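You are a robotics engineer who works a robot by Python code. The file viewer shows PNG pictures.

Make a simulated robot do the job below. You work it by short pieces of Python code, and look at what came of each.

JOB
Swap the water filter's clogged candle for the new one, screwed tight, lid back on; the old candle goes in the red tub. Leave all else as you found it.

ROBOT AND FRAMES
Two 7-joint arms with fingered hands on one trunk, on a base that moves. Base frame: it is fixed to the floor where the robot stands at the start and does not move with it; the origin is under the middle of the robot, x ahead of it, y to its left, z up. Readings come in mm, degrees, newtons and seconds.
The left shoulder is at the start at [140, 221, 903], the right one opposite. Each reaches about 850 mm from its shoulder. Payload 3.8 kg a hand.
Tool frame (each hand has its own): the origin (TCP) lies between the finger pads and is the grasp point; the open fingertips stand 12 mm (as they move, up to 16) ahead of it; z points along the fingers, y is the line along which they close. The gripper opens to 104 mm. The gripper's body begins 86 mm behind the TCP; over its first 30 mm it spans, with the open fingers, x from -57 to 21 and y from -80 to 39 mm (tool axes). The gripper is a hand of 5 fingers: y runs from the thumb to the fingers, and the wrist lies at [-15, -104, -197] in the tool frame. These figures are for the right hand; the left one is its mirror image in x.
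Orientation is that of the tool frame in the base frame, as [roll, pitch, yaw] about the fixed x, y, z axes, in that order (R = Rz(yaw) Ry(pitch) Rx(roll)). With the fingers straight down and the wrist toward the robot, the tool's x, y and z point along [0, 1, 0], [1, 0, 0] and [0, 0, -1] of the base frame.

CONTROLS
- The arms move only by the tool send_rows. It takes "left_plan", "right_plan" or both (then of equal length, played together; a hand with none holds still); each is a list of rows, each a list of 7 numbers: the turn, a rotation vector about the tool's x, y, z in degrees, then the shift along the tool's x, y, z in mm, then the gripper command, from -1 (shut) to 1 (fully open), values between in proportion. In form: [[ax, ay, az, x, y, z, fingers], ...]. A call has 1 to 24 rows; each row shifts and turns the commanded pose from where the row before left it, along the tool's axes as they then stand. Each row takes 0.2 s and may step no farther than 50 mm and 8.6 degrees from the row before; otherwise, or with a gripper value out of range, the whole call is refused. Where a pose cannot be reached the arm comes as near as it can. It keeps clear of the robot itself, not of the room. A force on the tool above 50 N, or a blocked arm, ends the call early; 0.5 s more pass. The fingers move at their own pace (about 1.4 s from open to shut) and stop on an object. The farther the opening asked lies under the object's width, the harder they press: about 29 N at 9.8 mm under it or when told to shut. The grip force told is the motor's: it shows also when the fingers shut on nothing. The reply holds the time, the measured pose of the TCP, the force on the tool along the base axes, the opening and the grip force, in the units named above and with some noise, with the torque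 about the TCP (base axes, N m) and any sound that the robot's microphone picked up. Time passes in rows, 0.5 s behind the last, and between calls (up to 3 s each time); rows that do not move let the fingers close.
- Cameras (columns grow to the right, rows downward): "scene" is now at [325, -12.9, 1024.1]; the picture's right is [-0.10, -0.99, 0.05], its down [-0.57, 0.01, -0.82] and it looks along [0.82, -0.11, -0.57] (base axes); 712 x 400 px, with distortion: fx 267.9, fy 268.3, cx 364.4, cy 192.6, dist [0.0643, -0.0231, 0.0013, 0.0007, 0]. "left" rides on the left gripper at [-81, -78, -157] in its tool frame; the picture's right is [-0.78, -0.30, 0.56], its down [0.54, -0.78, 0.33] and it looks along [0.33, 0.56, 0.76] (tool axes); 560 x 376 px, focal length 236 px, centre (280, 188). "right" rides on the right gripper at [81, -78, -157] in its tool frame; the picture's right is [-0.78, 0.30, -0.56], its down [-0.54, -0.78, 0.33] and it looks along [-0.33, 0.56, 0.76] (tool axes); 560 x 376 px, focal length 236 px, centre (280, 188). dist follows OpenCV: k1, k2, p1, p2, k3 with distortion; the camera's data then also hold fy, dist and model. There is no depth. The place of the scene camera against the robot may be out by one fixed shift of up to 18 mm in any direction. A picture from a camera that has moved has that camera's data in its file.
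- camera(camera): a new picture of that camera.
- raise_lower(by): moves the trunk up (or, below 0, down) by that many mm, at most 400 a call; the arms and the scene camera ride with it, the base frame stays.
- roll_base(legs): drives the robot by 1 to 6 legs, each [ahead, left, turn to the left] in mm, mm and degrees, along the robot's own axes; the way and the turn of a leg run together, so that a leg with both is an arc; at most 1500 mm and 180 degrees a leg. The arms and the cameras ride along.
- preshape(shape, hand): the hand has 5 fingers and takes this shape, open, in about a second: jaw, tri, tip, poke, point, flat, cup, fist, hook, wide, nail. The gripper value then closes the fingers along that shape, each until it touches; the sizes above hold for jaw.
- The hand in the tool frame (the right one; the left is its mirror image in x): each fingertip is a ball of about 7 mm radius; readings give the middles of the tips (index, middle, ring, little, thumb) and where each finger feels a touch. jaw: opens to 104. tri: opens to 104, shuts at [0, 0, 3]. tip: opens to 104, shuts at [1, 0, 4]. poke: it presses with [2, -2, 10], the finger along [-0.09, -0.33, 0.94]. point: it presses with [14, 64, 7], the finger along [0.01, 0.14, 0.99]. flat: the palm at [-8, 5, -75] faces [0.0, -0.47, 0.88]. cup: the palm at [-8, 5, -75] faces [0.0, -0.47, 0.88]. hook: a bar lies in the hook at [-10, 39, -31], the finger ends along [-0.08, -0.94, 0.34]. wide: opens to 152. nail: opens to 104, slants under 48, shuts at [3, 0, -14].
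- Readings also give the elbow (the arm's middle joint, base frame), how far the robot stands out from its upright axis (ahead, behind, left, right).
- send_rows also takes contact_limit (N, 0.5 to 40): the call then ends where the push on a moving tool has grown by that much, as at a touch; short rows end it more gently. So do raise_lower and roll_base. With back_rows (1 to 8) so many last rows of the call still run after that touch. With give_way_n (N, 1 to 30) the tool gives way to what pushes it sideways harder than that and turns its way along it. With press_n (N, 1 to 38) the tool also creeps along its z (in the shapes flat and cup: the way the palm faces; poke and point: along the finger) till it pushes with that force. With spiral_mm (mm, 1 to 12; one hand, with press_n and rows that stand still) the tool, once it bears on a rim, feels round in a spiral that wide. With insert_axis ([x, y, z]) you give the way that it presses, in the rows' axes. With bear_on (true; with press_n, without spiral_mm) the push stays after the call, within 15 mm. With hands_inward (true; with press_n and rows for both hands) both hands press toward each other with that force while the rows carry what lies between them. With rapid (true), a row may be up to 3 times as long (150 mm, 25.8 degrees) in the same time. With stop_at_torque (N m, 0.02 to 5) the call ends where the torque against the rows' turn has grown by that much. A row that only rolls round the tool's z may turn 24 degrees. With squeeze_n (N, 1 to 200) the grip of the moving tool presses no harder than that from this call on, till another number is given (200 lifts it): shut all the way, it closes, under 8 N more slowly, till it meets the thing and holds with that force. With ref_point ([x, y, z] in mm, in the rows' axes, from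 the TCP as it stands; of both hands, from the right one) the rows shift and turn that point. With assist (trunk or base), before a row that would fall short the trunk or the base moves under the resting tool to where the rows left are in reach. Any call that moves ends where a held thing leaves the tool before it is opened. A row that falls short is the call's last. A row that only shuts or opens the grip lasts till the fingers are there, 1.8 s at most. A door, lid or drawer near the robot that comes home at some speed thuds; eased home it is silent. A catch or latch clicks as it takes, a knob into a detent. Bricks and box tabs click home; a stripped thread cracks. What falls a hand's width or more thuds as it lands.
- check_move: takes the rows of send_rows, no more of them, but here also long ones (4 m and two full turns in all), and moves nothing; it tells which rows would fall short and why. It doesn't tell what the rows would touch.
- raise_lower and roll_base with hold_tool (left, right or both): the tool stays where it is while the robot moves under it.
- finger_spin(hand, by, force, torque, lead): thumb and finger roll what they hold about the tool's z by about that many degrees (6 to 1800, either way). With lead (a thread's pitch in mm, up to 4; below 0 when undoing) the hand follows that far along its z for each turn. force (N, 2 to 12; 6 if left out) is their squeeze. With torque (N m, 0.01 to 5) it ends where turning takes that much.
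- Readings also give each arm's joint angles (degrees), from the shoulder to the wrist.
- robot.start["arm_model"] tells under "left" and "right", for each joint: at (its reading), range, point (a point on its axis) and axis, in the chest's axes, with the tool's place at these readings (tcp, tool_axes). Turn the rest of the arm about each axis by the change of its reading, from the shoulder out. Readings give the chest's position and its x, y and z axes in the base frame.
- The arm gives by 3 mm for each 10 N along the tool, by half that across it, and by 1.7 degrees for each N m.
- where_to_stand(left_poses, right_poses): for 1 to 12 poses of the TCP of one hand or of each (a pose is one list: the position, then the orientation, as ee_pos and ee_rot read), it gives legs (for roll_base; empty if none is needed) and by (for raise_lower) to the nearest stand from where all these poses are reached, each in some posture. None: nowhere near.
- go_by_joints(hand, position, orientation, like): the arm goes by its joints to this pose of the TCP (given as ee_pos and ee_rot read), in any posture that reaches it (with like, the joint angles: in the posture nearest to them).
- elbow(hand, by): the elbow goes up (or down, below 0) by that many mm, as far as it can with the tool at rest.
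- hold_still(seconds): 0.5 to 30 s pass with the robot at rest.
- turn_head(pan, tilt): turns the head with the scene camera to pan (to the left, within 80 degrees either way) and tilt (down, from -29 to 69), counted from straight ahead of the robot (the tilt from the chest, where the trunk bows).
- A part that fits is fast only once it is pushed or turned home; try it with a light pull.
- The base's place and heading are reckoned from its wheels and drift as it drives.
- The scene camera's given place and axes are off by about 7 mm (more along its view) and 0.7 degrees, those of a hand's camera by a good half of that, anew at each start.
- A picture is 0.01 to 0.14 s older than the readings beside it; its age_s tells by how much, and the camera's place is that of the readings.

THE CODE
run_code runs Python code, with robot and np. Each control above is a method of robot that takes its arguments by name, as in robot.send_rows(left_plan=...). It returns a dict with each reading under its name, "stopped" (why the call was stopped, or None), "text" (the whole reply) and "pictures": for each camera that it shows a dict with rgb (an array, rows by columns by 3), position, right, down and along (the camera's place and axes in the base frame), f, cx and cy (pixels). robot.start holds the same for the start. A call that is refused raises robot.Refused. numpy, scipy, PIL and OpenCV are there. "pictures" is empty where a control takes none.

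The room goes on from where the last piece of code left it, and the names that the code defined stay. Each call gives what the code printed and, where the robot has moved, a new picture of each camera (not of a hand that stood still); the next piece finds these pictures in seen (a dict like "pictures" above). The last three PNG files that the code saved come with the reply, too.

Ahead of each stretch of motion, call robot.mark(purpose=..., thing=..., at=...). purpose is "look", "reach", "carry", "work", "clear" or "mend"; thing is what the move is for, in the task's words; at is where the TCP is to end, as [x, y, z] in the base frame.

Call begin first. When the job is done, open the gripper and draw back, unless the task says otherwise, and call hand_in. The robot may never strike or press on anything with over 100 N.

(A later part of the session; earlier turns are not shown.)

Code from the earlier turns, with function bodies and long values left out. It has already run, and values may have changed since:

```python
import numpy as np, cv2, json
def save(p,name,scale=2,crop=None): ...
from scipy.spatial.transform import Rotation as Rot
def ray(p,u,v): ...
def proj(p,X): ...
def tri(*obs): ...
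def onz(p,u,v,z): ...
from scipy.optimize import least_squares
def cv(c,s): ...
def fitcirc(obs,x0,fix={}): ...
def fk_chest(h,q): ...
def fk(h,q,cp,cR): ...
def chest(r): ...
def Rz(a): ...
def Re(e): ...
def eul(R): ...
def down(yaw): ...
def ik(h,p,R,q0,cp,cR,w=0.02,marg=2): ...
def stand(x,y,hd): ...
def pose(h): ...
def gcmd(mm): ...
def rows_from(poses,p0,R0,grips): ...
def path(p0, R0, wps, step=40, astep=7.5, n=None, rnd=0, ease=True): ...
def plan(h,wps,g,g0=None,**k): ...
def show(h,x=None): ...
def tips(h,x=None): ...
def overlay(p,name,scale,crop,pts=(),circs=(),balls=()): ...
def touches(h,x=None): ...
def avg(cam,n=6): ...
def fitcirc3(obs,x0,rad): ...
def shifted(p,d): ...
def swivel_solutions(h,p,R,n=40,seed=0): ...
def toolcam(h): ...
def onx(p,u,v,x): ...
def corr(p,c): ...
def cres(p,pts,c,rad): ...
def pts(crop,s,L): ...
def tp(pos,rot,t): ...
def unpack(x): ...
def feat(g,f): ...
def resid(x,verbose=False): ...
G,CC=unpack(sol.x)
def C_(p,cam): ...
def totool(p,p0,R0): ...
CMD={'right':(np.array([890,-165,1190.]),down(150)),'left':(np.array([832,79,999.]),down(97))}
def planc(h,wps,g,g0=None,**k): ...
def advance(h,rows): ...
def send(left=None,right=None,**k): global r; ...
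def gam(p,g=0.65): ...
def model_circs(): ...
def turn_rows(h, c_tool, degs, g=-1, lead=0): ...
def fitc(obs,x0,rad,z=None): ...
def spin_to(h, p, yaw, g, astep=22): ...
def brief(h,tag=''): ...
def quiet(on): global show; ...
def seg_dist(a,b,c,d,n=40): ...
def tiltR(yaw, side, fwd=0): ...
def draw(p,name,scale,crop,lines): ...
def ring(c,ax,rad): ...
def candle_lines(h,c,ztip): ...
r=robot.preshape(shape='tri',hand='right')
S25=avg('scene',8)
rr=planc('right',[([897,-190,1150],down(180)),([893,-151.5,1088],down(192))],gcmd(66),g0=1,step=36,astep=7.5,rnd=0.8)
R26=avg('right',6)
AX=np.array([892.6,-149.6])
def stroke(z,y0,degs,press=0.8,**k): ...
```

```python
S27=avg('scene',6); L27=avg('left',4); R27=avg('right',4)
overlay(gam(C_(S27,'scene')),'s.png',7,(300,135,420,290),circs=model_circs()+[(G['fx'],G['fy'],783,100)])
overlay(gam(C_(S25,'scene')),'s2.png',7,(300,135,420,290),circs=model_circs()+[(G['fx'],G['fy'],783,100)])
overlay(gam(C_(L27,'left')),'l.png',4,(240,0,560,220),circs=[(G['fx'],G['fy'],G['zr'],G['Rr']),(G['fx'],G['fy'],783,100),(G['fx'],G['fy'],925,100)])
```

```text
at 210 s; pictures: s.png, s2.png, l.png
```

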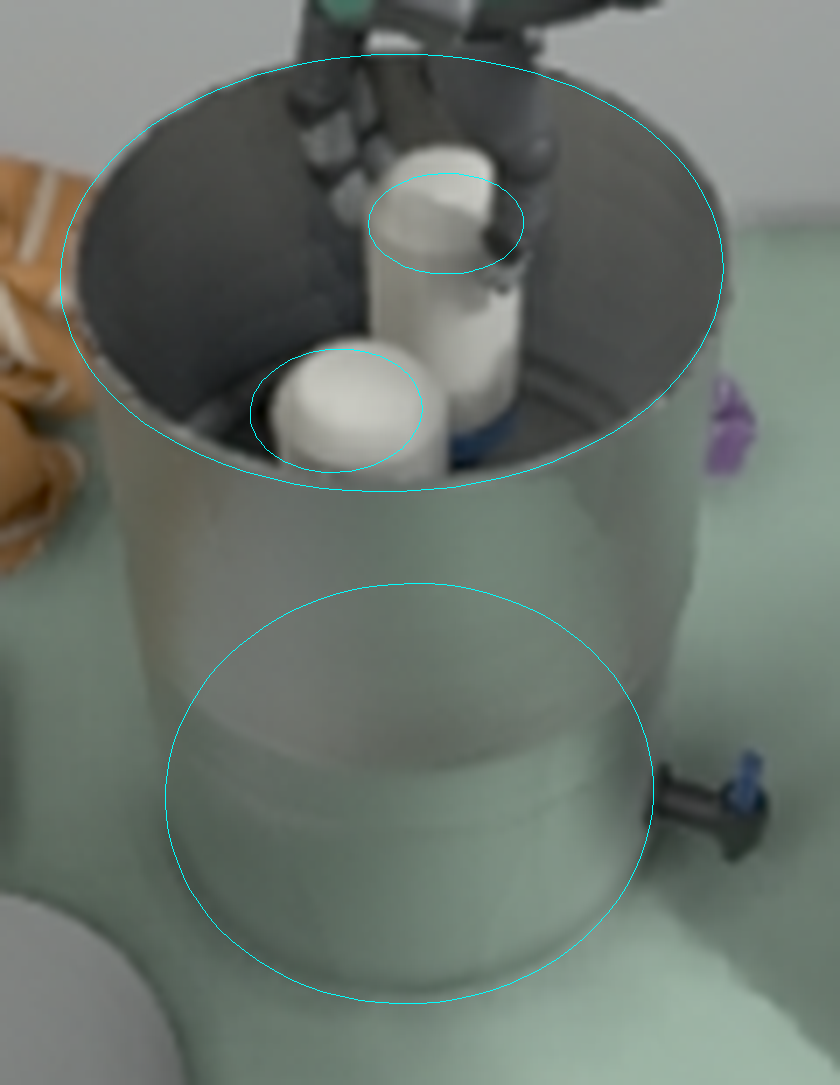

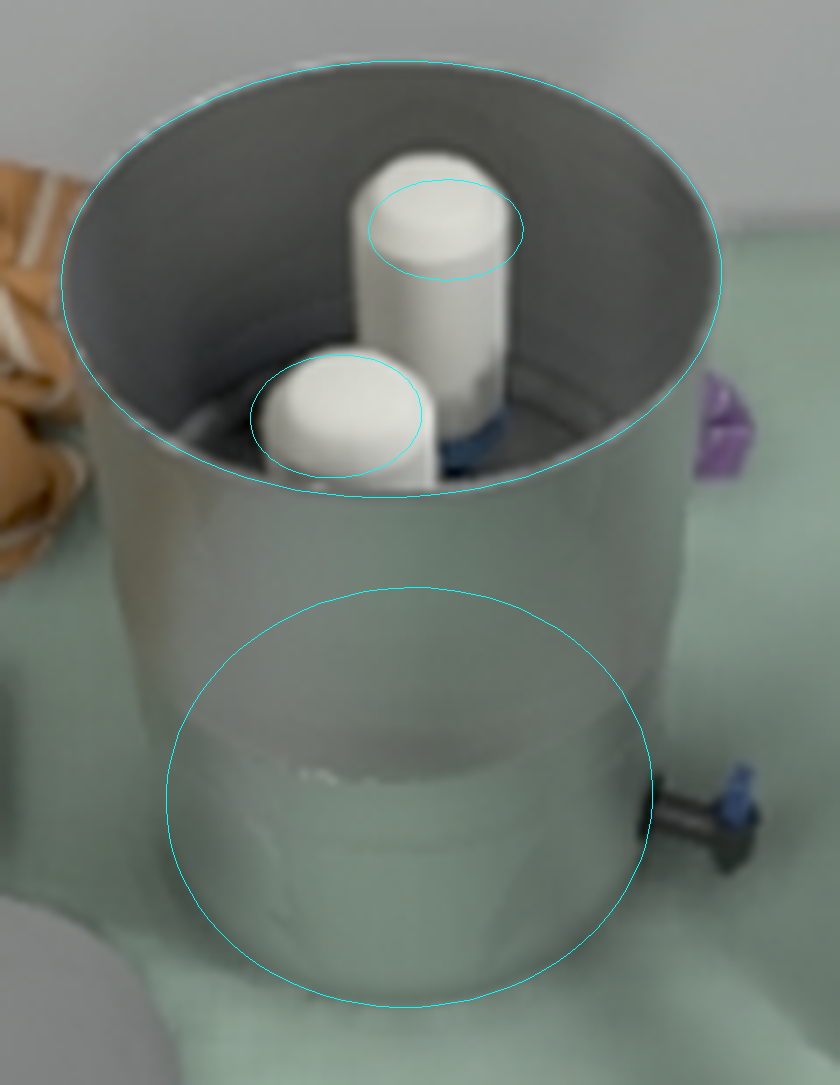

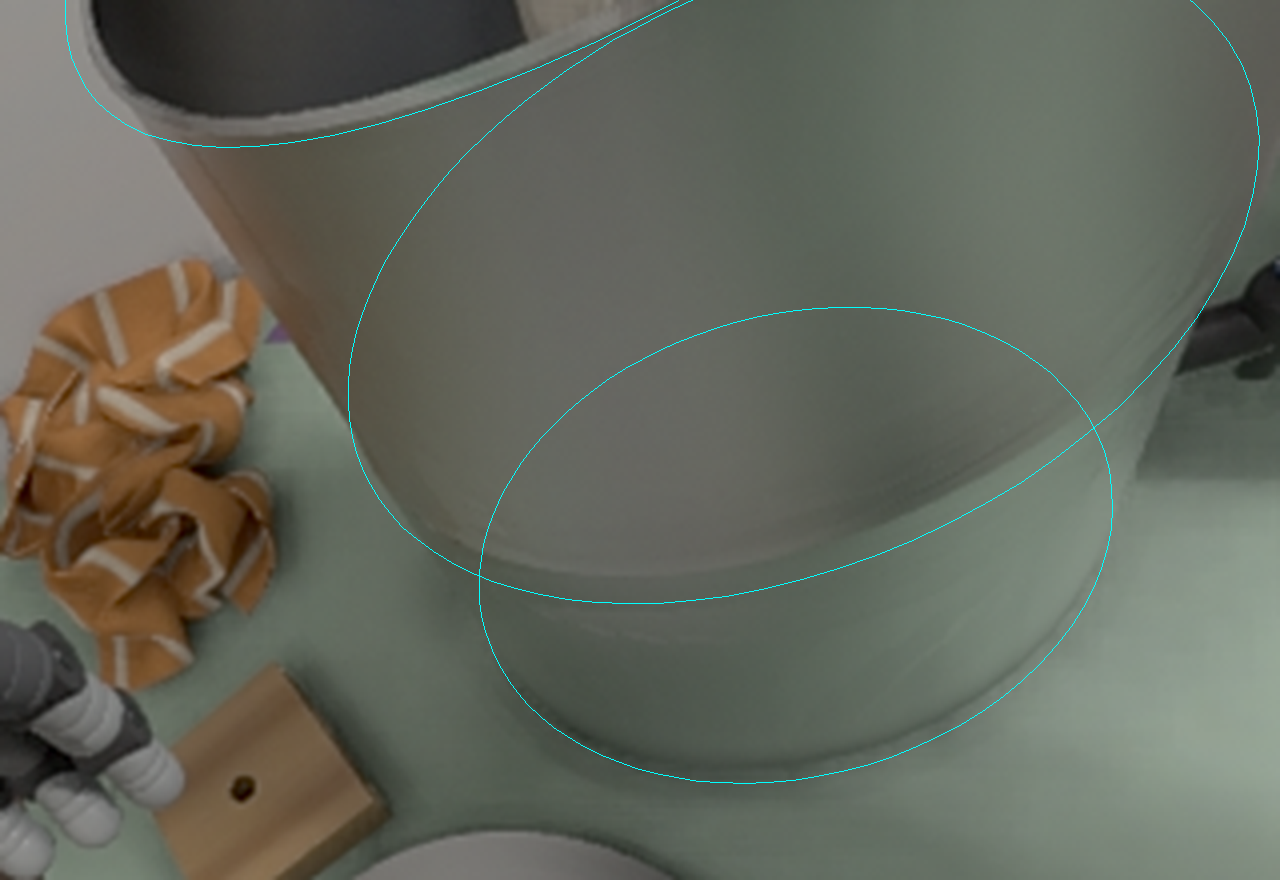

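```python
def axis_from_touch(h):
    T=[t for t in r.get(h+'_touch',[]) if t is not None]
    if len(T)<3: return None
    T=np.array(T)[:,:2]; s=least_squares(lambda c:np.linalg.norm(T-c,axis=1)-25.2,[0,0.]); return s.x
def recentre(h='right',gain=0.7):
    c=axis_from_touch(h); p,R=pose(h); F=np.array(r[h+'_contact_force'])
    if c is None: return np.zeros(2)
    d=(R@np.array([c[0]+0.4,c[1],0]))[:2]+0.35*F[:2]
    return np.clip(gain*d,-3,3)
AX=CMD['right'][0][:2]+np.array([0.5,-2.0]); print(AX)
turned=18+64+52
quiet(True)
for i in range(6):
    z=1040.5-turned/360*1.6
    stroke(z,192,(7,13,14,14,9),press=0.6,stop_at_torque=0.2); turned+=57
    d=recentre(); brief('right','%d %d'%(i,turned)); print('    c',axis_from_touch('right'),'d',d)
    if r['stopped']: break
    AX=AX+d
quiet(False)
S28=avg('scene',6)
overlay(gam(C_(S28,'scene')),'s.png',7,(300,135,420,290),circs=model_circs()+[(G['fx'],G['fy'],783,100)])
```

```text
[ 897.  -151.5]
0 191 t 214.2 [897.0, -151.8, 1038.9] 135 F [3.9, 0.7, 0.3] T [-0.03, 0.01, 0.04] gap 40.7  
    c [-5.7 -2.5] d [ 2.3 -3. ]
1 248 t 218.9 [899.2, -155.0, 1039.8] 135 F [2.0, 0.0, 0.6] T [-0.02, -0.05, 0.04] gap 43.0  
    c [-1.4 -0.9] d [ 0.6 -1. ]
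2 305 t 223.5 [899.3, -154.8, 1039.4] 135 F [2.2, 3.3, 0.9] T [0.02, -0.02, 0.04] gap 43.0  
    c [-1.4  0.2] d [1.1 0.4]
3 362 t 228.2 [899.1, -155.4, 1039.2] 135 F [1.4, 1.4, 0.4] T [0.06, -0.06, 0.03] gap 42.7  
    c [-1.5 -0.9] d [ 0.5 -0.7]
4 419 t 233.1 [900.9, -155.9, 1039.0] 135 F [-0.3, 1.3, -1.1] T [0.01, 0.01, 0.0] gap 43.2  
    c [-3.8 -0.3] d [ 1.5 -1.5]
5 476 t 237.8 [901.6, -155.7, 1038.6] 135 F [0.3, 2.9, 0.2] T [-0.02, -0.01, 0.06] gap 41.3  
    c [-1.9 -0. ] d [ 0.8 -0. ]
at 238 s; pictures: scene, right, s.png
```

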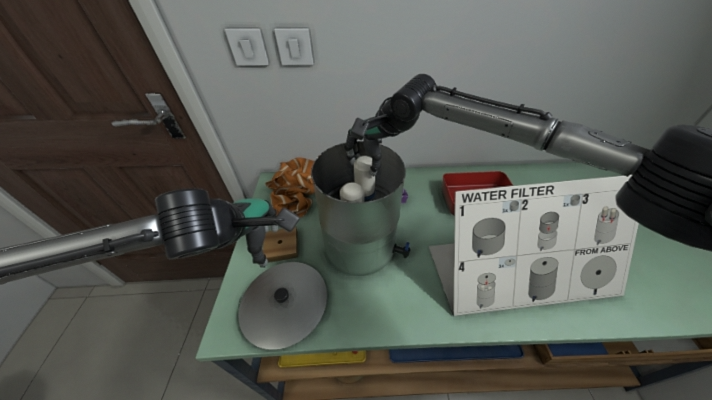

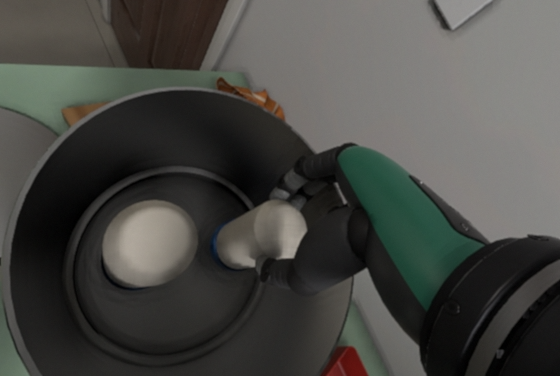

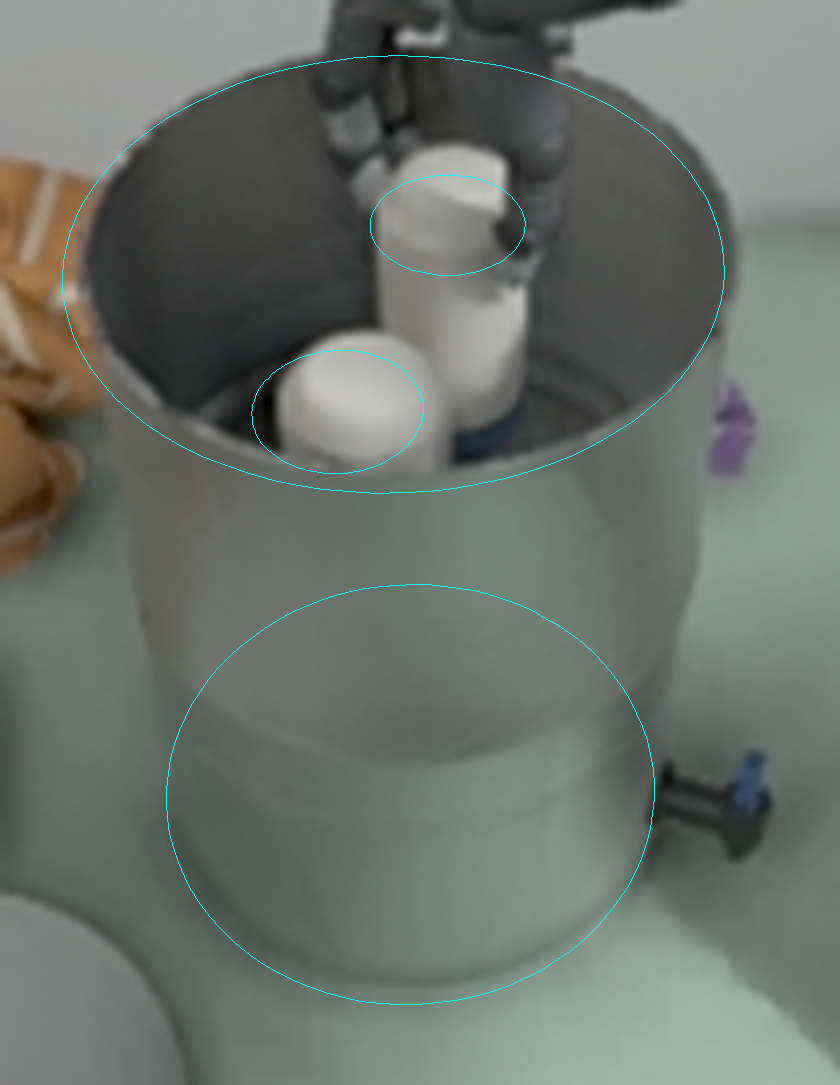

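```python
AX=CMD['right'][0][:2]+np.array([-1.5,0.8]); print(AX)
quiet(True)
for i in range(7):
    z=1040.5-turned/360*1.6
    stroke(z,191,(7,13,14,14,9),press=0.5,stop_at_torque=0.2); turned+=57
    brief('right','%d %d'%(i,turned))
    if r['stopped'] or r['right_wrist_torque'][2]>0.15: break
    if i<2: AX=AX+[-1,0.6]
quiet(False)
S29=avg('scene',6)
overlay(gam(C_(S29,'scene')),'s.png',7,(300,135,420,290),circs=model_circs()+[(G['fx'],G['fy'],783,100)])
```

```text
[ 901.4 -156.4]
0 533 t 242.4 [900.5, -157.7, 1039.5] 134 F [1.6, 1.0, -0.5] T [0.03, -0.05, 0.07] gap 41.1  
1 590 t 247.0 [900.0, -157.5, 1039.1] 134 F [2.3, -1.4, 0.7] T [-0.02, -0.01, 0.12] gap 39.0  
2 647 t 251.8 [899.2, -156.0, 1038.5] 134 F [3.4, -1.5, 1.5] T [-0.03, -0.1, 0.17] gap 39.6
at 252 s; pictures: scene, s.png
```

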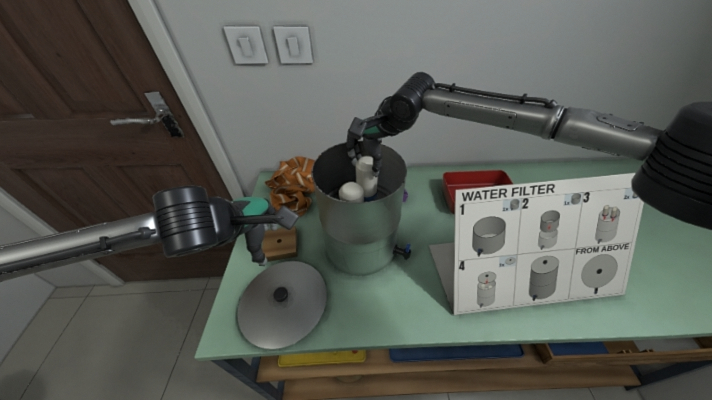

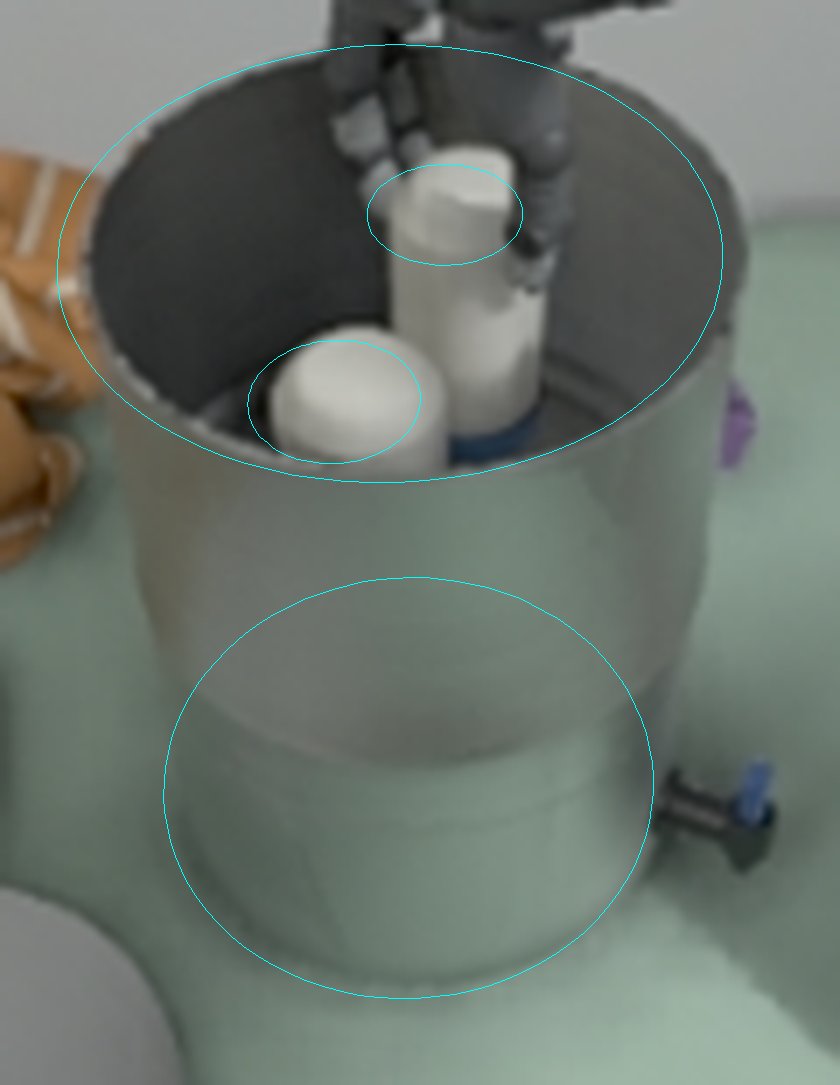

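```python
show('right')
R29=avg('right',6); L29=avg('left',4)
overlay(gam(C_(R29,'right'),0.55),'r.png',4,(0,70,370,376))
overlay(gam(C_(S29,'scene'),0.6),'s.png',11,(305,130,415,215))
overlay(gam(C_(L29,'left')),'l.png',4,(240,0,560,220),circs=[(G['fx'],G['fy'],G['zr'],G['Rr']),(G['fx'],G['fy'],783,100)])
```

```text
t 251.8 stopped: None
  right ee_pos [899.2, -156.0, 1038.5]
  right ee_rot [179.9, 0.0, 134.1]
  right contact_force [3.4, -1.5, 1.5]
  right wrist_torque [-0.03, -0.1, 0.17]
  right finger_gap 39.6
  right gripper_force 14.4
  right fingertips [[8.9, 21.4, 3.8], [-8.6, 23.1, 3.4], [-24.9, -6.1, -65.0], [-36.8, -5.9, -69.6], [-2.0, -37.8, 3.6]]
  right joint angles [79.1, 27.8, -88.6, 77.9, 70.3, -48.1, 17.5]
  right elbow [631.2, -497.2, 1273.1]
  * right_touch [[8.1, 16.0, 4.7], [-6.8, 18.4, 4.7], None, None, [-2.3, -31.9, 3.2]]
  * right joints allow a turn about the tool's z of [110.0, -60.0]
at 252 s; pictures: r.png, s.png, l.png
```

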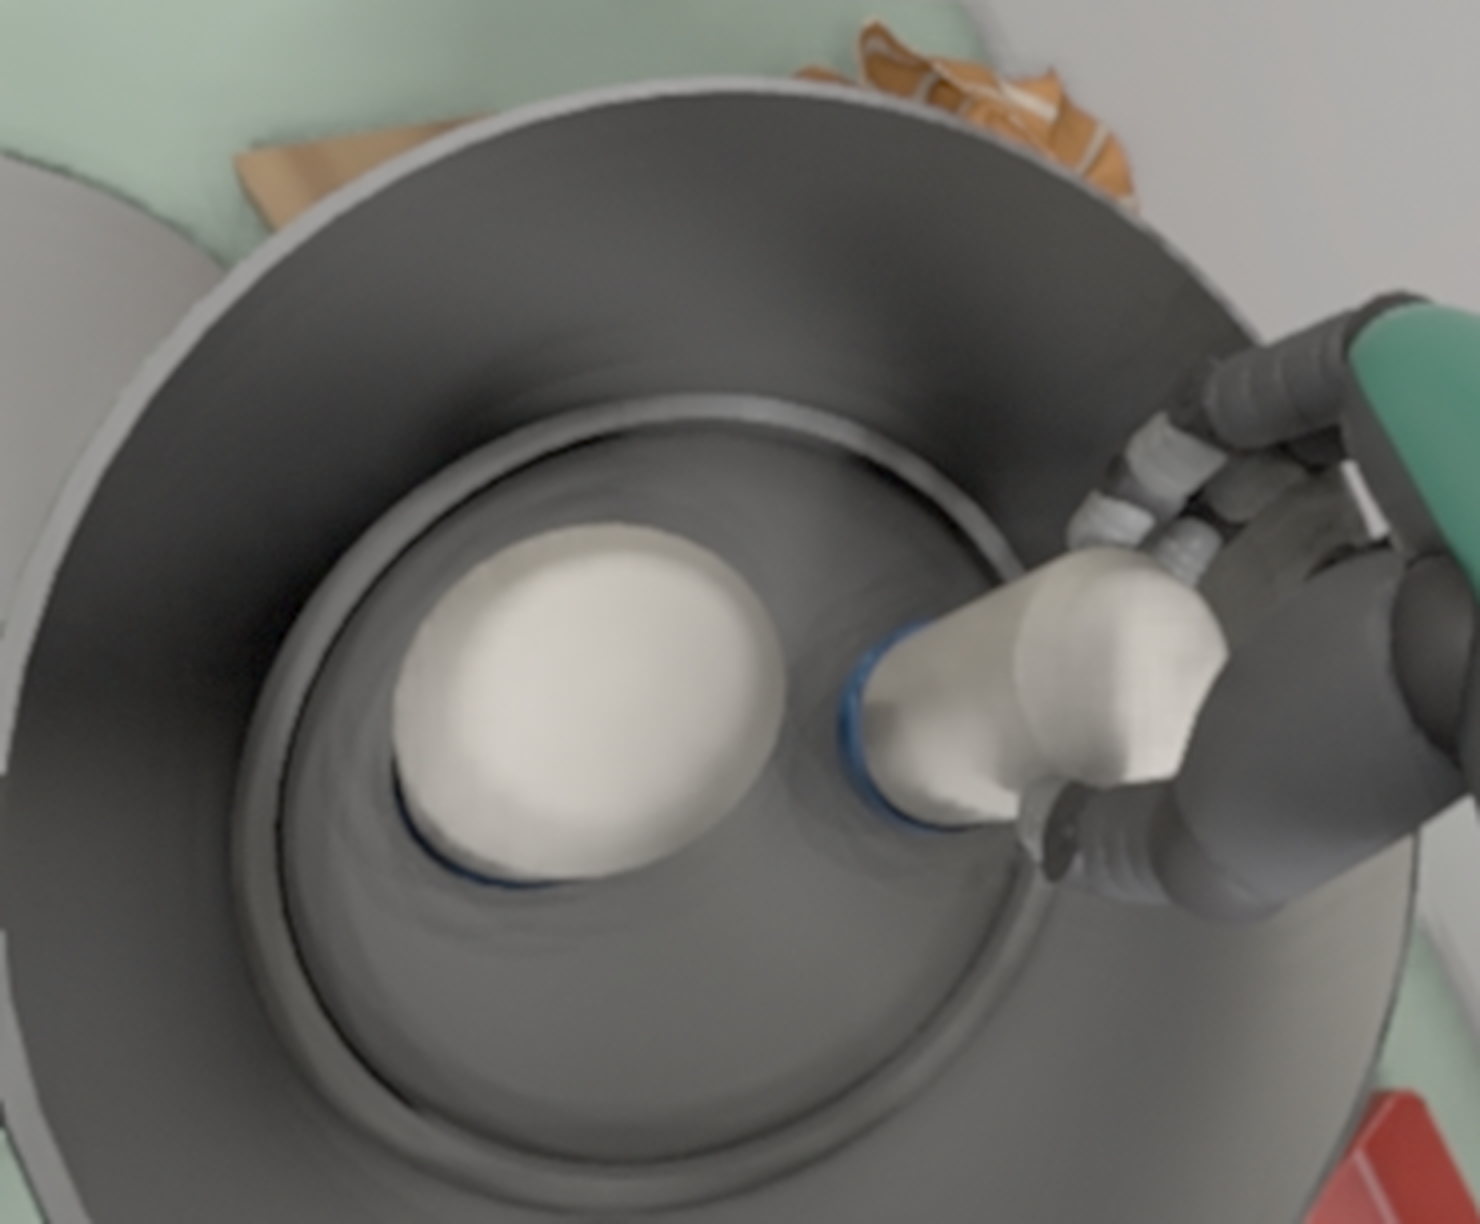

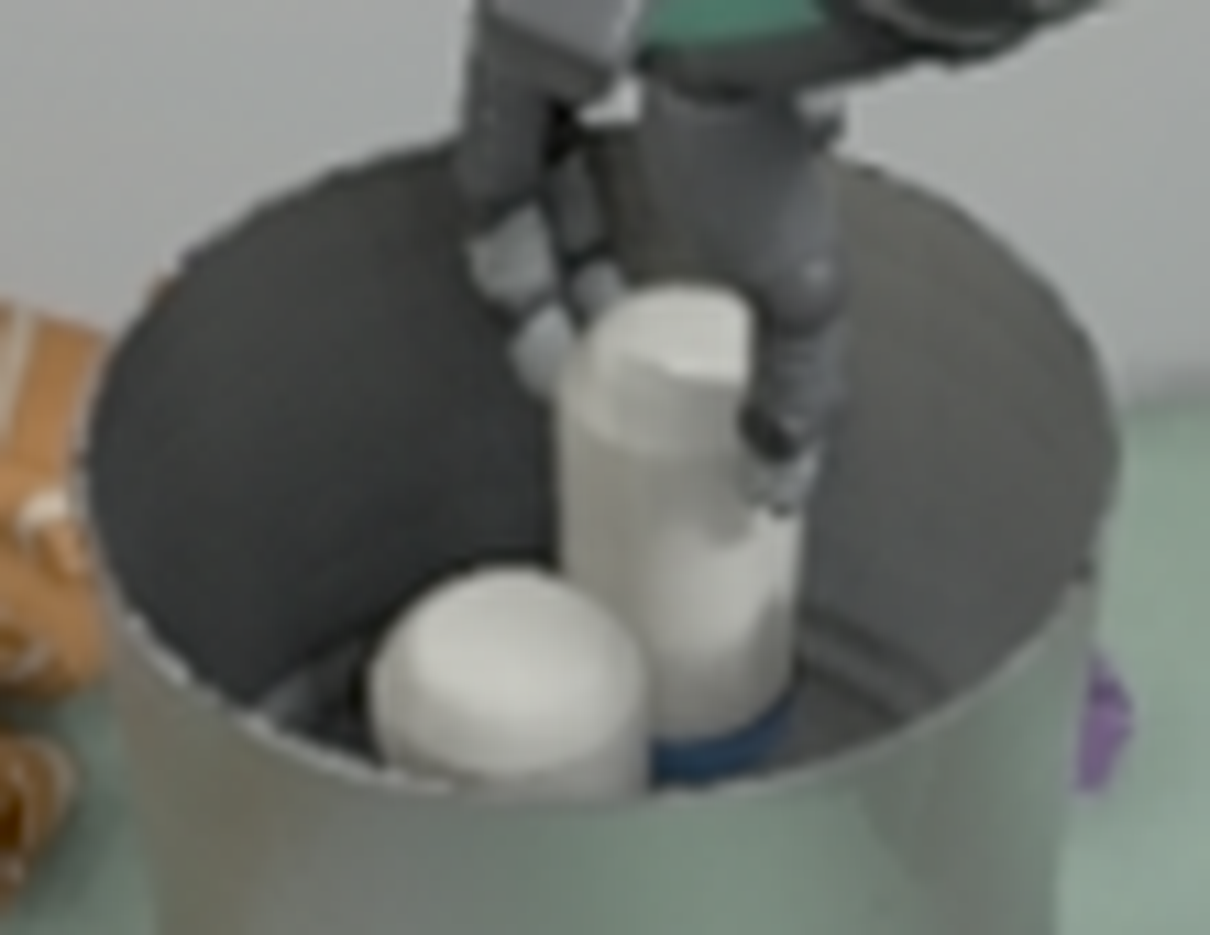

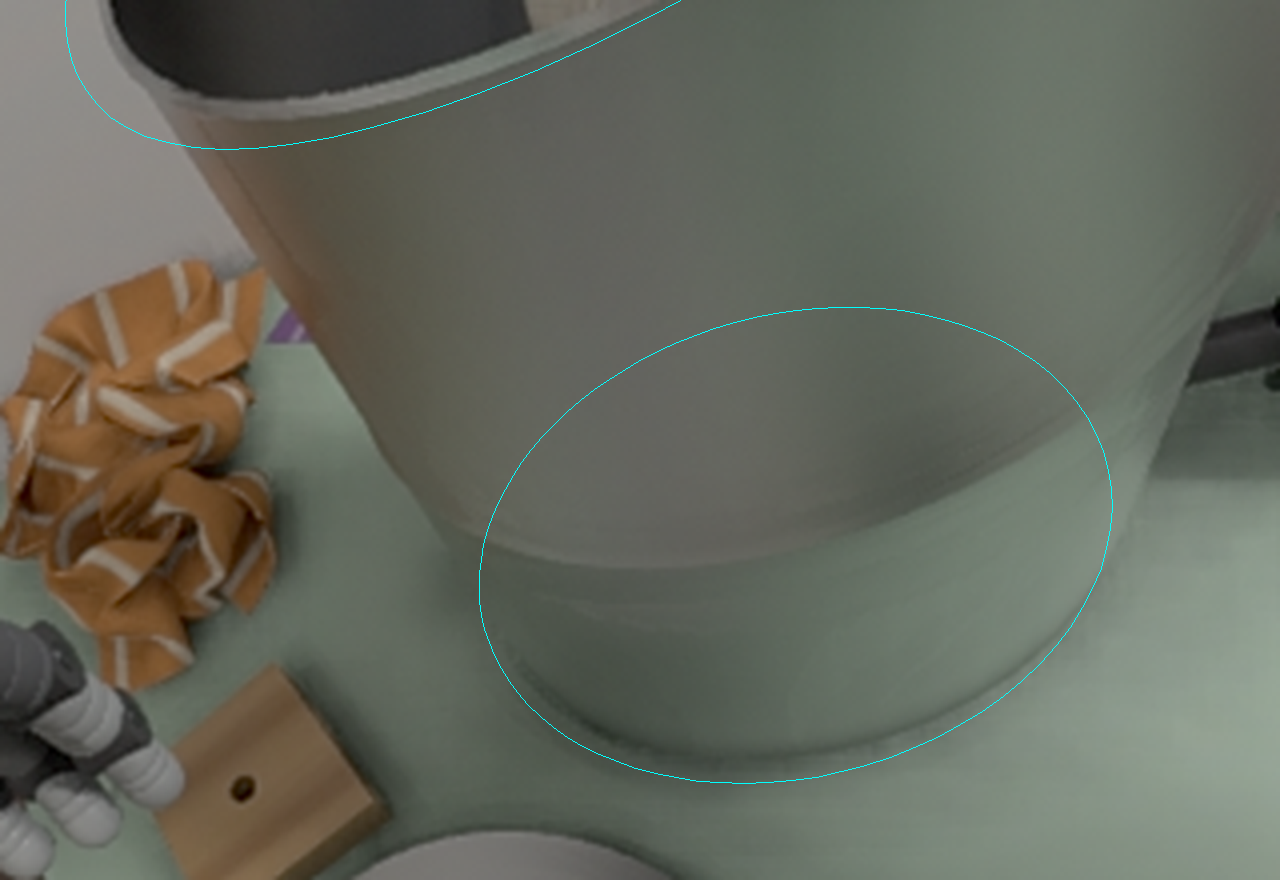

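```python
s_=cv((305,130),11); r_=cv((0,70),4)
print('rim S',fitc([('scene',S29,[s_(*a) for a in [(82,470),(130,330),(280,198),(450,140),(900,185),(1050,295),(1122,460),(1080,590),(900,738),(600,800),(340,770),(150,640)]])],[855,-150,1068],99.9,z=1068.4))
print('rim L',fitc([('left',L29,pts((240,0),4,[(108,10),(135,70),(200,103),(300,106),(450,72),(600,18)]))],[855,-150,1068],99.9,z=1068.4))
print('rim R',fitc([('right',R29,[r_(*a) for a in [(8,630),(110,420),(250,258),(480,125),(720,85),(950,118),(1130,215),(1255,345),(1416,850),(1375,1080),(40,1130)]])],[855,-150,1068],99.9,z=1068.4))
print('white',fitc([('right',R29,[r_(*a) for a in [(394,720),(450,590),(610,522),(735,570),(786,690),(720,820),(570,875),(440,825)]]),('scene',S29,[s_(*a) for a in [(368,690),(410,760),(505,785),(600,758),(648,680)]])],[806,-135,1042],25.6))
print('new',fitc([('right',R29,[r_(*a) for a in [(1015,660),(1035,585),(1100,547),(1030,735),(1070,775)]]),('scene',S29,[s_(*a) for a in [(555,385),(590,432),(670,458)]])],[900,-163,1044],25.6))
c=axis_from_touch('right'); p,R=pose('right'); print(c,p+R@[*c,0]); print(CMD['right'][0])
```

```text
rim S (array([ 850.6, -149.7, 1068.4]), 0.36)
rim L (array([ 848.7, -151. , 1068.4]), 0.53)
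rim R (array([ 851.7, -147.7, 1068.4]), 1.83)
white (array([ 808.3, -135.1, 1040.8]), 0.56)
new (array([ 898.4, -162.2, 1040.6]), 0.34)
[-3.1 -6.6] [ 896.6 -162.8 1038.5]
[ 899.4 -155.2 1037.4]
at 252 s; pictures: none, as the robot has not moved
```

```python
FC2=np.array([851.3,-149.3]); a=np.radians(130)
RH=down(40)@Rot.from_euler('x',-15,degrees=True).as_matrix()
PH=np.array([*(FC2+99*np.array([np.cos(a),np.sin(a)])),1054.])-RH[:,2]*3
print(PH,eul(RH))
ll=planc('left',[([722,0,1102],down(72)@Rot.from_euler('x',-6,degrees=True).as_matrix()),(PH+[0,0,42],RH)],gcmd(30),g0=gcmd(62),step=30,astep=7.5,rnd=0.8)
AX=np.array([897.8,-162.0])
p0,R0=CMD['right']; pt=np.array([*AX,1036.])
rr=[[0,0,0,0,0,0,gcmd(62)]]+rows_from([((p0+pt)/2,down(140)),(pt,down(147))],p0,R0,[gcmd(62)]*2)+[[0,0,-13,0,0,0,gcmd(62)]]*3
p,R=CMD['left']
for a_ in ll:
    p=p+R@np.array(a_[3:6]); R=R@Rot.from_rotvec(np.radians(a_[:3])).as_matrix(); print(p.round(),np.hypot(*(p[:2]-FC2)).round(),'cam',(p+R@[-81,-78,-157]).round())
print(robot.check_move(left_plan=ll)['text']); print(robot.check_move(right_plan=rr)['text'])
robot.mark(purpose="reach",thing="water filter's upper chamber",at=[float(v) for v in PH])
send(left=ll,right=rr)
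L30=avg('left',4); S30=avg('scene',4); R30=avg('right',4)
overlay(gam(C_(L30,'left'),0.55),'l.png',4,(180,100,560,376),circs=[(*FC2,1068.4,99.9)],balls=tips('left'),pts=[PH+RH[:,2]*3+[0,0,14.4]])
```

```text
[ 787.2  -72.9 1056.9] [165.   0.  40.]
[ 702.   18. 1010.] 224.0 cam [ 629.  -69. 1167.]
[ 708.   13. 1037.] 216.0 cam [ 621.  -64. 1191.]
[ 714.    8. 1063.] 209.0 cam [ 615.  -59. 1215.]
[ 720.    2. 1087.] 201.0 cam [ 610.  -53. 1237.]
[ 729.   -8. 1100.] 187.0 cam [ 610.  -48. 1247.]
[ 742.  -22. 1101.] 168.0 cam [ 615.  -46. 1245.]
[ 755.  -37. 1100.] 148.0 cam [ 623.  -43. 1241.]
[ 769.  -52. 1100.] 128.0 cam [ 633.  -40. 1237.]
[ 782.  -67. 1099.] 108.0 cam [ 645.  -37. 1232.]
[ 787.  -73. 1099.] 100.0 cam [ 651.  -36. 1230.]
every row is in reach
left fingertips at the last pose, as now bent (base frame): [[808.0, -108.0, 1105.0], [821.0, -97.0, 1105.0], [833.0, -85.0, 1109.0], [844.0, -76.0, 1121.0], [764.0, -47.0, 1086.0]]
every row is in reach
right fingertips at the last pose, as now bent (base frame): [[886.0, -143.0, 1033.0], [903.0, -139.0, 1033.0], [923.0, -166.0, 1102.0], [934.0, -165.0, 1107.0], [903.0, -200.0, 1034.0]]
t 254.3 stopped: None
  left ee_pos [786.6, -75.9, 1099.1]
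  left ee_rot [165.0, 0.2, 40.1]
  left contact_force [-1.0, -0.3, -0.5]
  left wrist_torque [-0.02, -0.01, 0.01]
  left finger_gap 31.6
  left gripper_force 5.4
  left fingertips [[-6.4, 18.7, 2.4], [11.3, 23.1, 3.3], [28.3, 22.9, -0.2], [41.2, 24.5, -12.2], [-0.1, -19.6, 1.9]]
  left joint angles [70.3, 56.4, -79.0, 109.9, 83.0, -36.3, -6.6]
  left elbow [451.1, 266.9, 1280.1]
  * left joints allow a turn about the tool's z of [170.0, -160.0]
  * right joints allow a turn about the tool's z of [140.0, -10.0]
t 254.3 stopped: None
  right ee_pos [897.3, -163.2, 1036.9]
  right ee_rot [179.9, 0.2, -173.7]
  right contact_force [0.5, 0.8, -0.3]
  right wrist_torque [0.0, 0.02, 0.04]
  right finger_gap 61.9
  right gripper_force 0.0
  right fingertips [[9.4, 38.4, 3.3], [-9.8, 39.3, 3.7], [-24.4, -7.1, -56.7], [-36.1, -7.7, -61.7], [-0.5, -39.9, 3.3]]
  right joint angles [74.4, 13.9, -74.7, 43.5, 105.4, -70.1, -68.7]
  right elbow [640.3, -428.8, 1265.0]
  * left joints allow a turn about the tool's z of [170.0, -160.0]
  * right joints allow a turn about the tool's z of [140.0, -10.0]
at 254 s; pictures: scene, right, left, l.png
```

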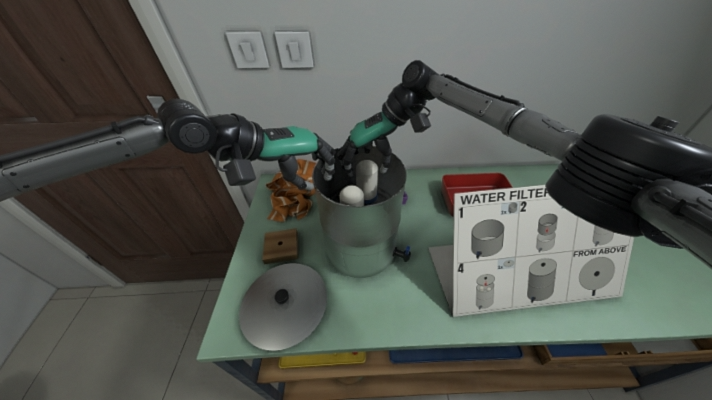

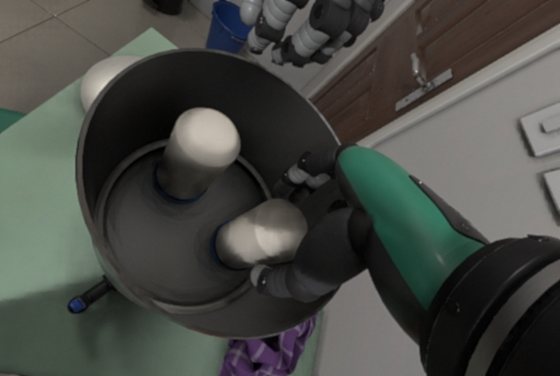

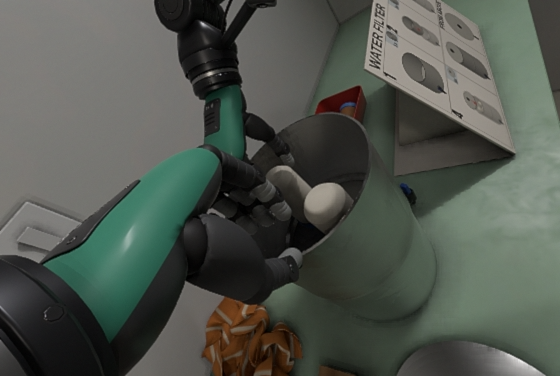

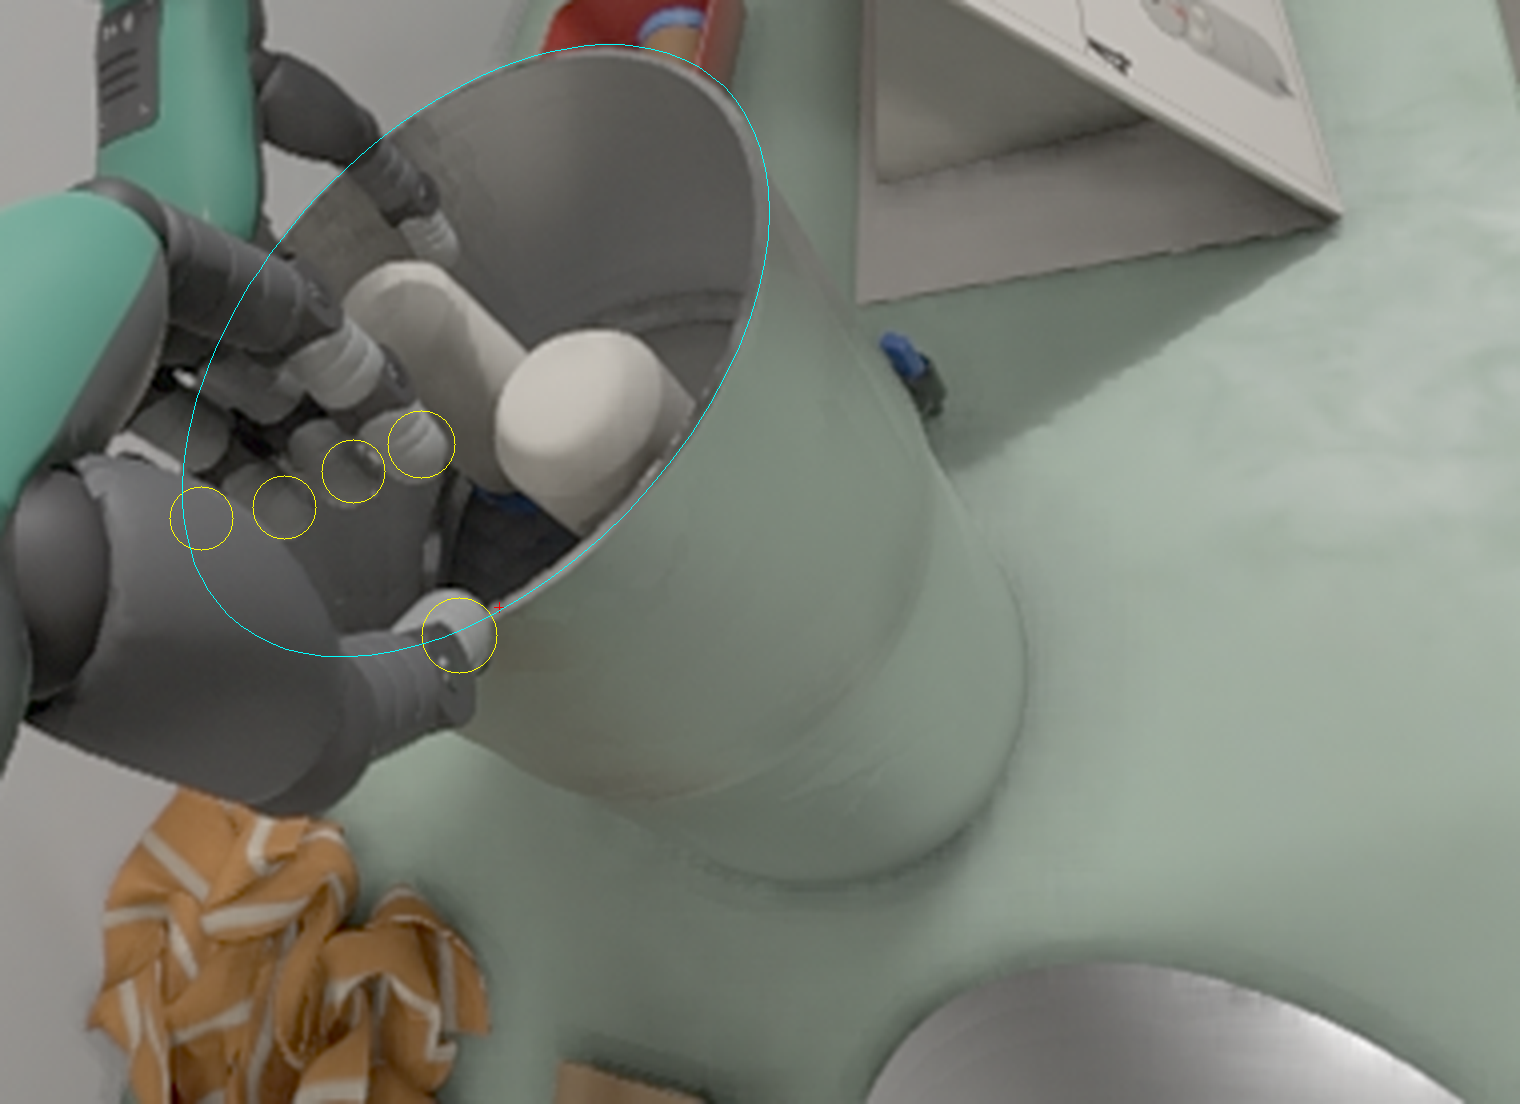

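```python
send(left=planc('left',[(PH+[0,1.5,0],RH)],gcmd(30),step=11,ease=False),contact_limit=3)
if not r['stopped']:
    send(left=[[0,0,0,0,0,0,-1]],right=[[0,0,0,0,0,0,-1]],squeeze_n=25)
    print(touches('left'),axis_from_touch('right'))
```

```text
t 256.4 stopped: None
  left ee_pos [786.3, -74.5, 1057.3]
  left ee_rot [165.0, 0.2, 40.2]
  left contact_force [0.4, -0.6, -0.1]
  left wrist_torque [0.02, -0.01, -0.03]
  left finger_gap 30.6
  left gripper_force 0.1
  left fingertips [[-5.8, 21.8, 3.3], [11.3, 22.9, 4.1], [28.3, 22.9, -0.2], [41.2, 24.5, -12.2], [-0.1, -23.1, 3.2]]
  left joint angles [66.0, 55.5, -80.5, 107.6, 80.7, -32.0, -8.8]
  left elbow [450.4, 260.1, 1267.4]
  * left joints allow a turn about the tool's z of [170.0, 0.0]
t 258.1 stopped: None
  left ee_pos [786.5, -73.5, 1057.2]
  left ee_rot [164.8, -0.1, 40.2]
  left contact_force [3.4, -1.3, 0.0]
  left wrist_torque [0.06, -0.09, -0.03]
  left finger_gap 0.0
  left gripper_force 20.8
  left fingertips [[-9.4, 7.8, 5.1], [11.0, 8.2, 4.2], [27.7, 12.1, 0.0], [42.3, 17.6, -12.6], [-1.8, -7.0, 1.5]]
  left joint angles [66.0, 55.5, -80.5, 107.6, 80.6, -32.0, -8.8]
  left elbow [450.4, 260.1, 1267.4]
  * left_mean force [0.63, -0.64, 0.2]
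  * left_touch [[-9.2, 3.2, 3.8], [12.4, 3.3, 2.1], [28.2, 7.9, -1.8], [43.0, 15.4, -8.0], [-0.9, -1.5, 4.1]]
  * right_mean force [0.15, -0.22, -0.04]
  * right_touch [[7.8, 23.3, 4.6], [-7.6, 24.2, 4.1], None, None, [0.0, -24.9, 2.9]]
  * left joints allow a turn about the tool's z of [170.0, 0.0]
  * right joints allow a turn about the tool's z of [170.0, -10.0]
t 258.1 stopped: None
  right ee_pos [897.5, -163.5, 1036.8]
  right ee_rot [-180.0, 0.1, -173.7]
  right contact_force [-1.5, -0.1, 1.0]
  right wrist_torque [-0.01, -0.02, 0.04]
  right finger_gap 39.2
  right gripper_force 24.7
  right fingertips [[9.3, 27.5, 3.5], [-9.3, 28.0, 4.3], [-24.8, -6.7, -61.4], [-36.4, -7.9, -66.7], [0.2, -30.3, 2.5]]
  right joint angles [74.4, 13.9, -74.7, 43.6, 105.4, -70.2, -68.7]
  right elbow [640.3, -428.8, 1265.0]
  * left_mean force [0.63, -0.64, 0.2]
  * left_touch [[-9.2, 3.2, 3.8], [12.4, 3.3, 2.1], [28.2, 7.9, -1.8], [43.0, 15.4, -8.0], [-0.9, -1.5, 4.1]]
  * right_mean force [0.15, -0.22, -0.04]
  * right_touch [[7.8, 23.3, 4.6], [-7.6, 24.2, 4.1], None, None, [0.0, -24.9, 2.9]]
  * left joints allow a turn about the tool's z of [170.0, 0.0]
  * right joints allow a turn about the tool's z of [170.0, -10.0]
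[[ 782.1  -82.6 1054.4]
 [ 798.4  -68.3 1056.1]
 [ 812.7  -60.8 1061.1]
 [ 827.6  -55.5 1069. ]
 [ 785.6  -73.8 1052.8]] [-1.5 -0. ]
at 258 s; pictures: scene, right, left
```

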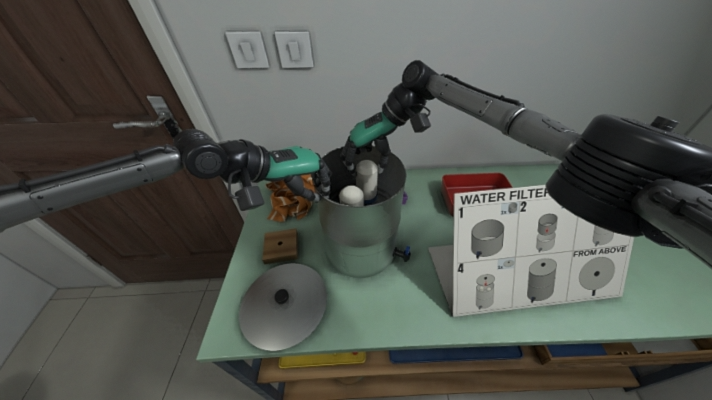

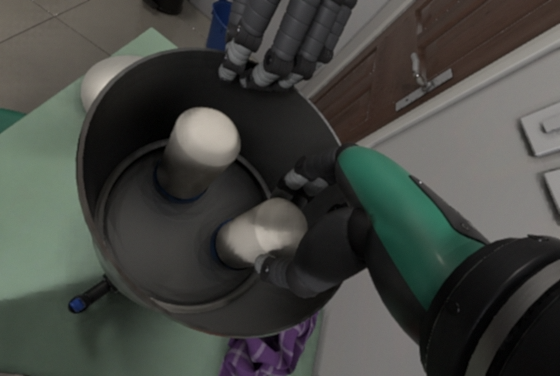

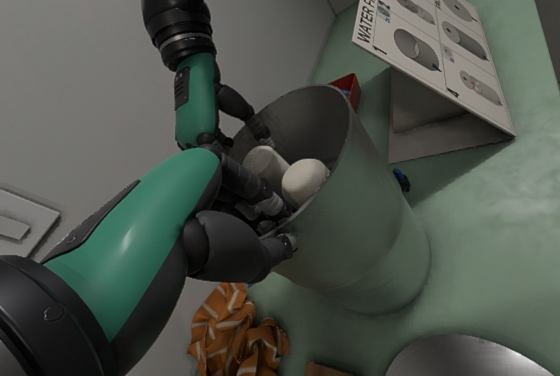

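```python
robot.mark(purpose="work",thing="new candle",at=[897.5,-163,1036])
send(right=turn_rows('right',(-0.5,0),[-4]*12,lead=1.8),stop_at_torque=0.35); brief('left'); print(r['text'][-300:])
```

```text
t 260.9 stopped: None
  right ee_pos [897.5, -162.9, 1036.7]
  right ee_rot [179.9, -0.3, 138.4]
  right contact_force [-0.9, 1.3, -0.4]
  right wrist_torque [0.0, -0.01, 0.04]
  right finger_gap 38.6
  right gripper_force 25.2
  right fingertips [[9.3, 27.5, 3.5], [-10.1, 27.8, 3.6], [-25.1, -5.1, -64.9], [-36.8, -6.3, -70.2], [-0.8, -28.9, 3.6]]
  right joint angles [78.2, 28.7, -88.9, 77.0, 74.9, -46.2, 9.8]
  right elbow [627.4, -502.7, 1280.5]
  * left_touch [[-7.2, 3.0, 4.9], [12.3, 2.9, 1.8], [28.1, 6.8, -1.0], [43.4, 13.4, -7.7], [0.1, -1.2, 3.0]]
  * right_touch [[8.5, 24.1, 4.6], [-8.2, 23.7, 4.3], None, None, [-0.6, -25.4, 2.7]]
  * right joints allow a turn about the tool's z of [120.0, -60.0]
 t 260.9 [786.0, -73.6, 1056.9] 40 F [1.0, -1.5, 0.1] T [0.06, -0.1, -0.09] gap 0.0  
: [120.0, -60.0]
trunk travel left (down, up): [-405.0, 51.0]
robot x, y, heading: [318.9, -203.5, 6.8]
stands out: [641.0, 362.0, 515.0, 403.0]
chest position: [289.4, -205.0, 1335.6]
chest axes: [[0.9931, 0.1168, -0.0082], [-0.1168, 0.9932, 0.0], [0.0081, 0.0009, 1.0]]
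head pan, tilt: [-3.0, 44.9]
at 261 s; pictures: scene, right
```

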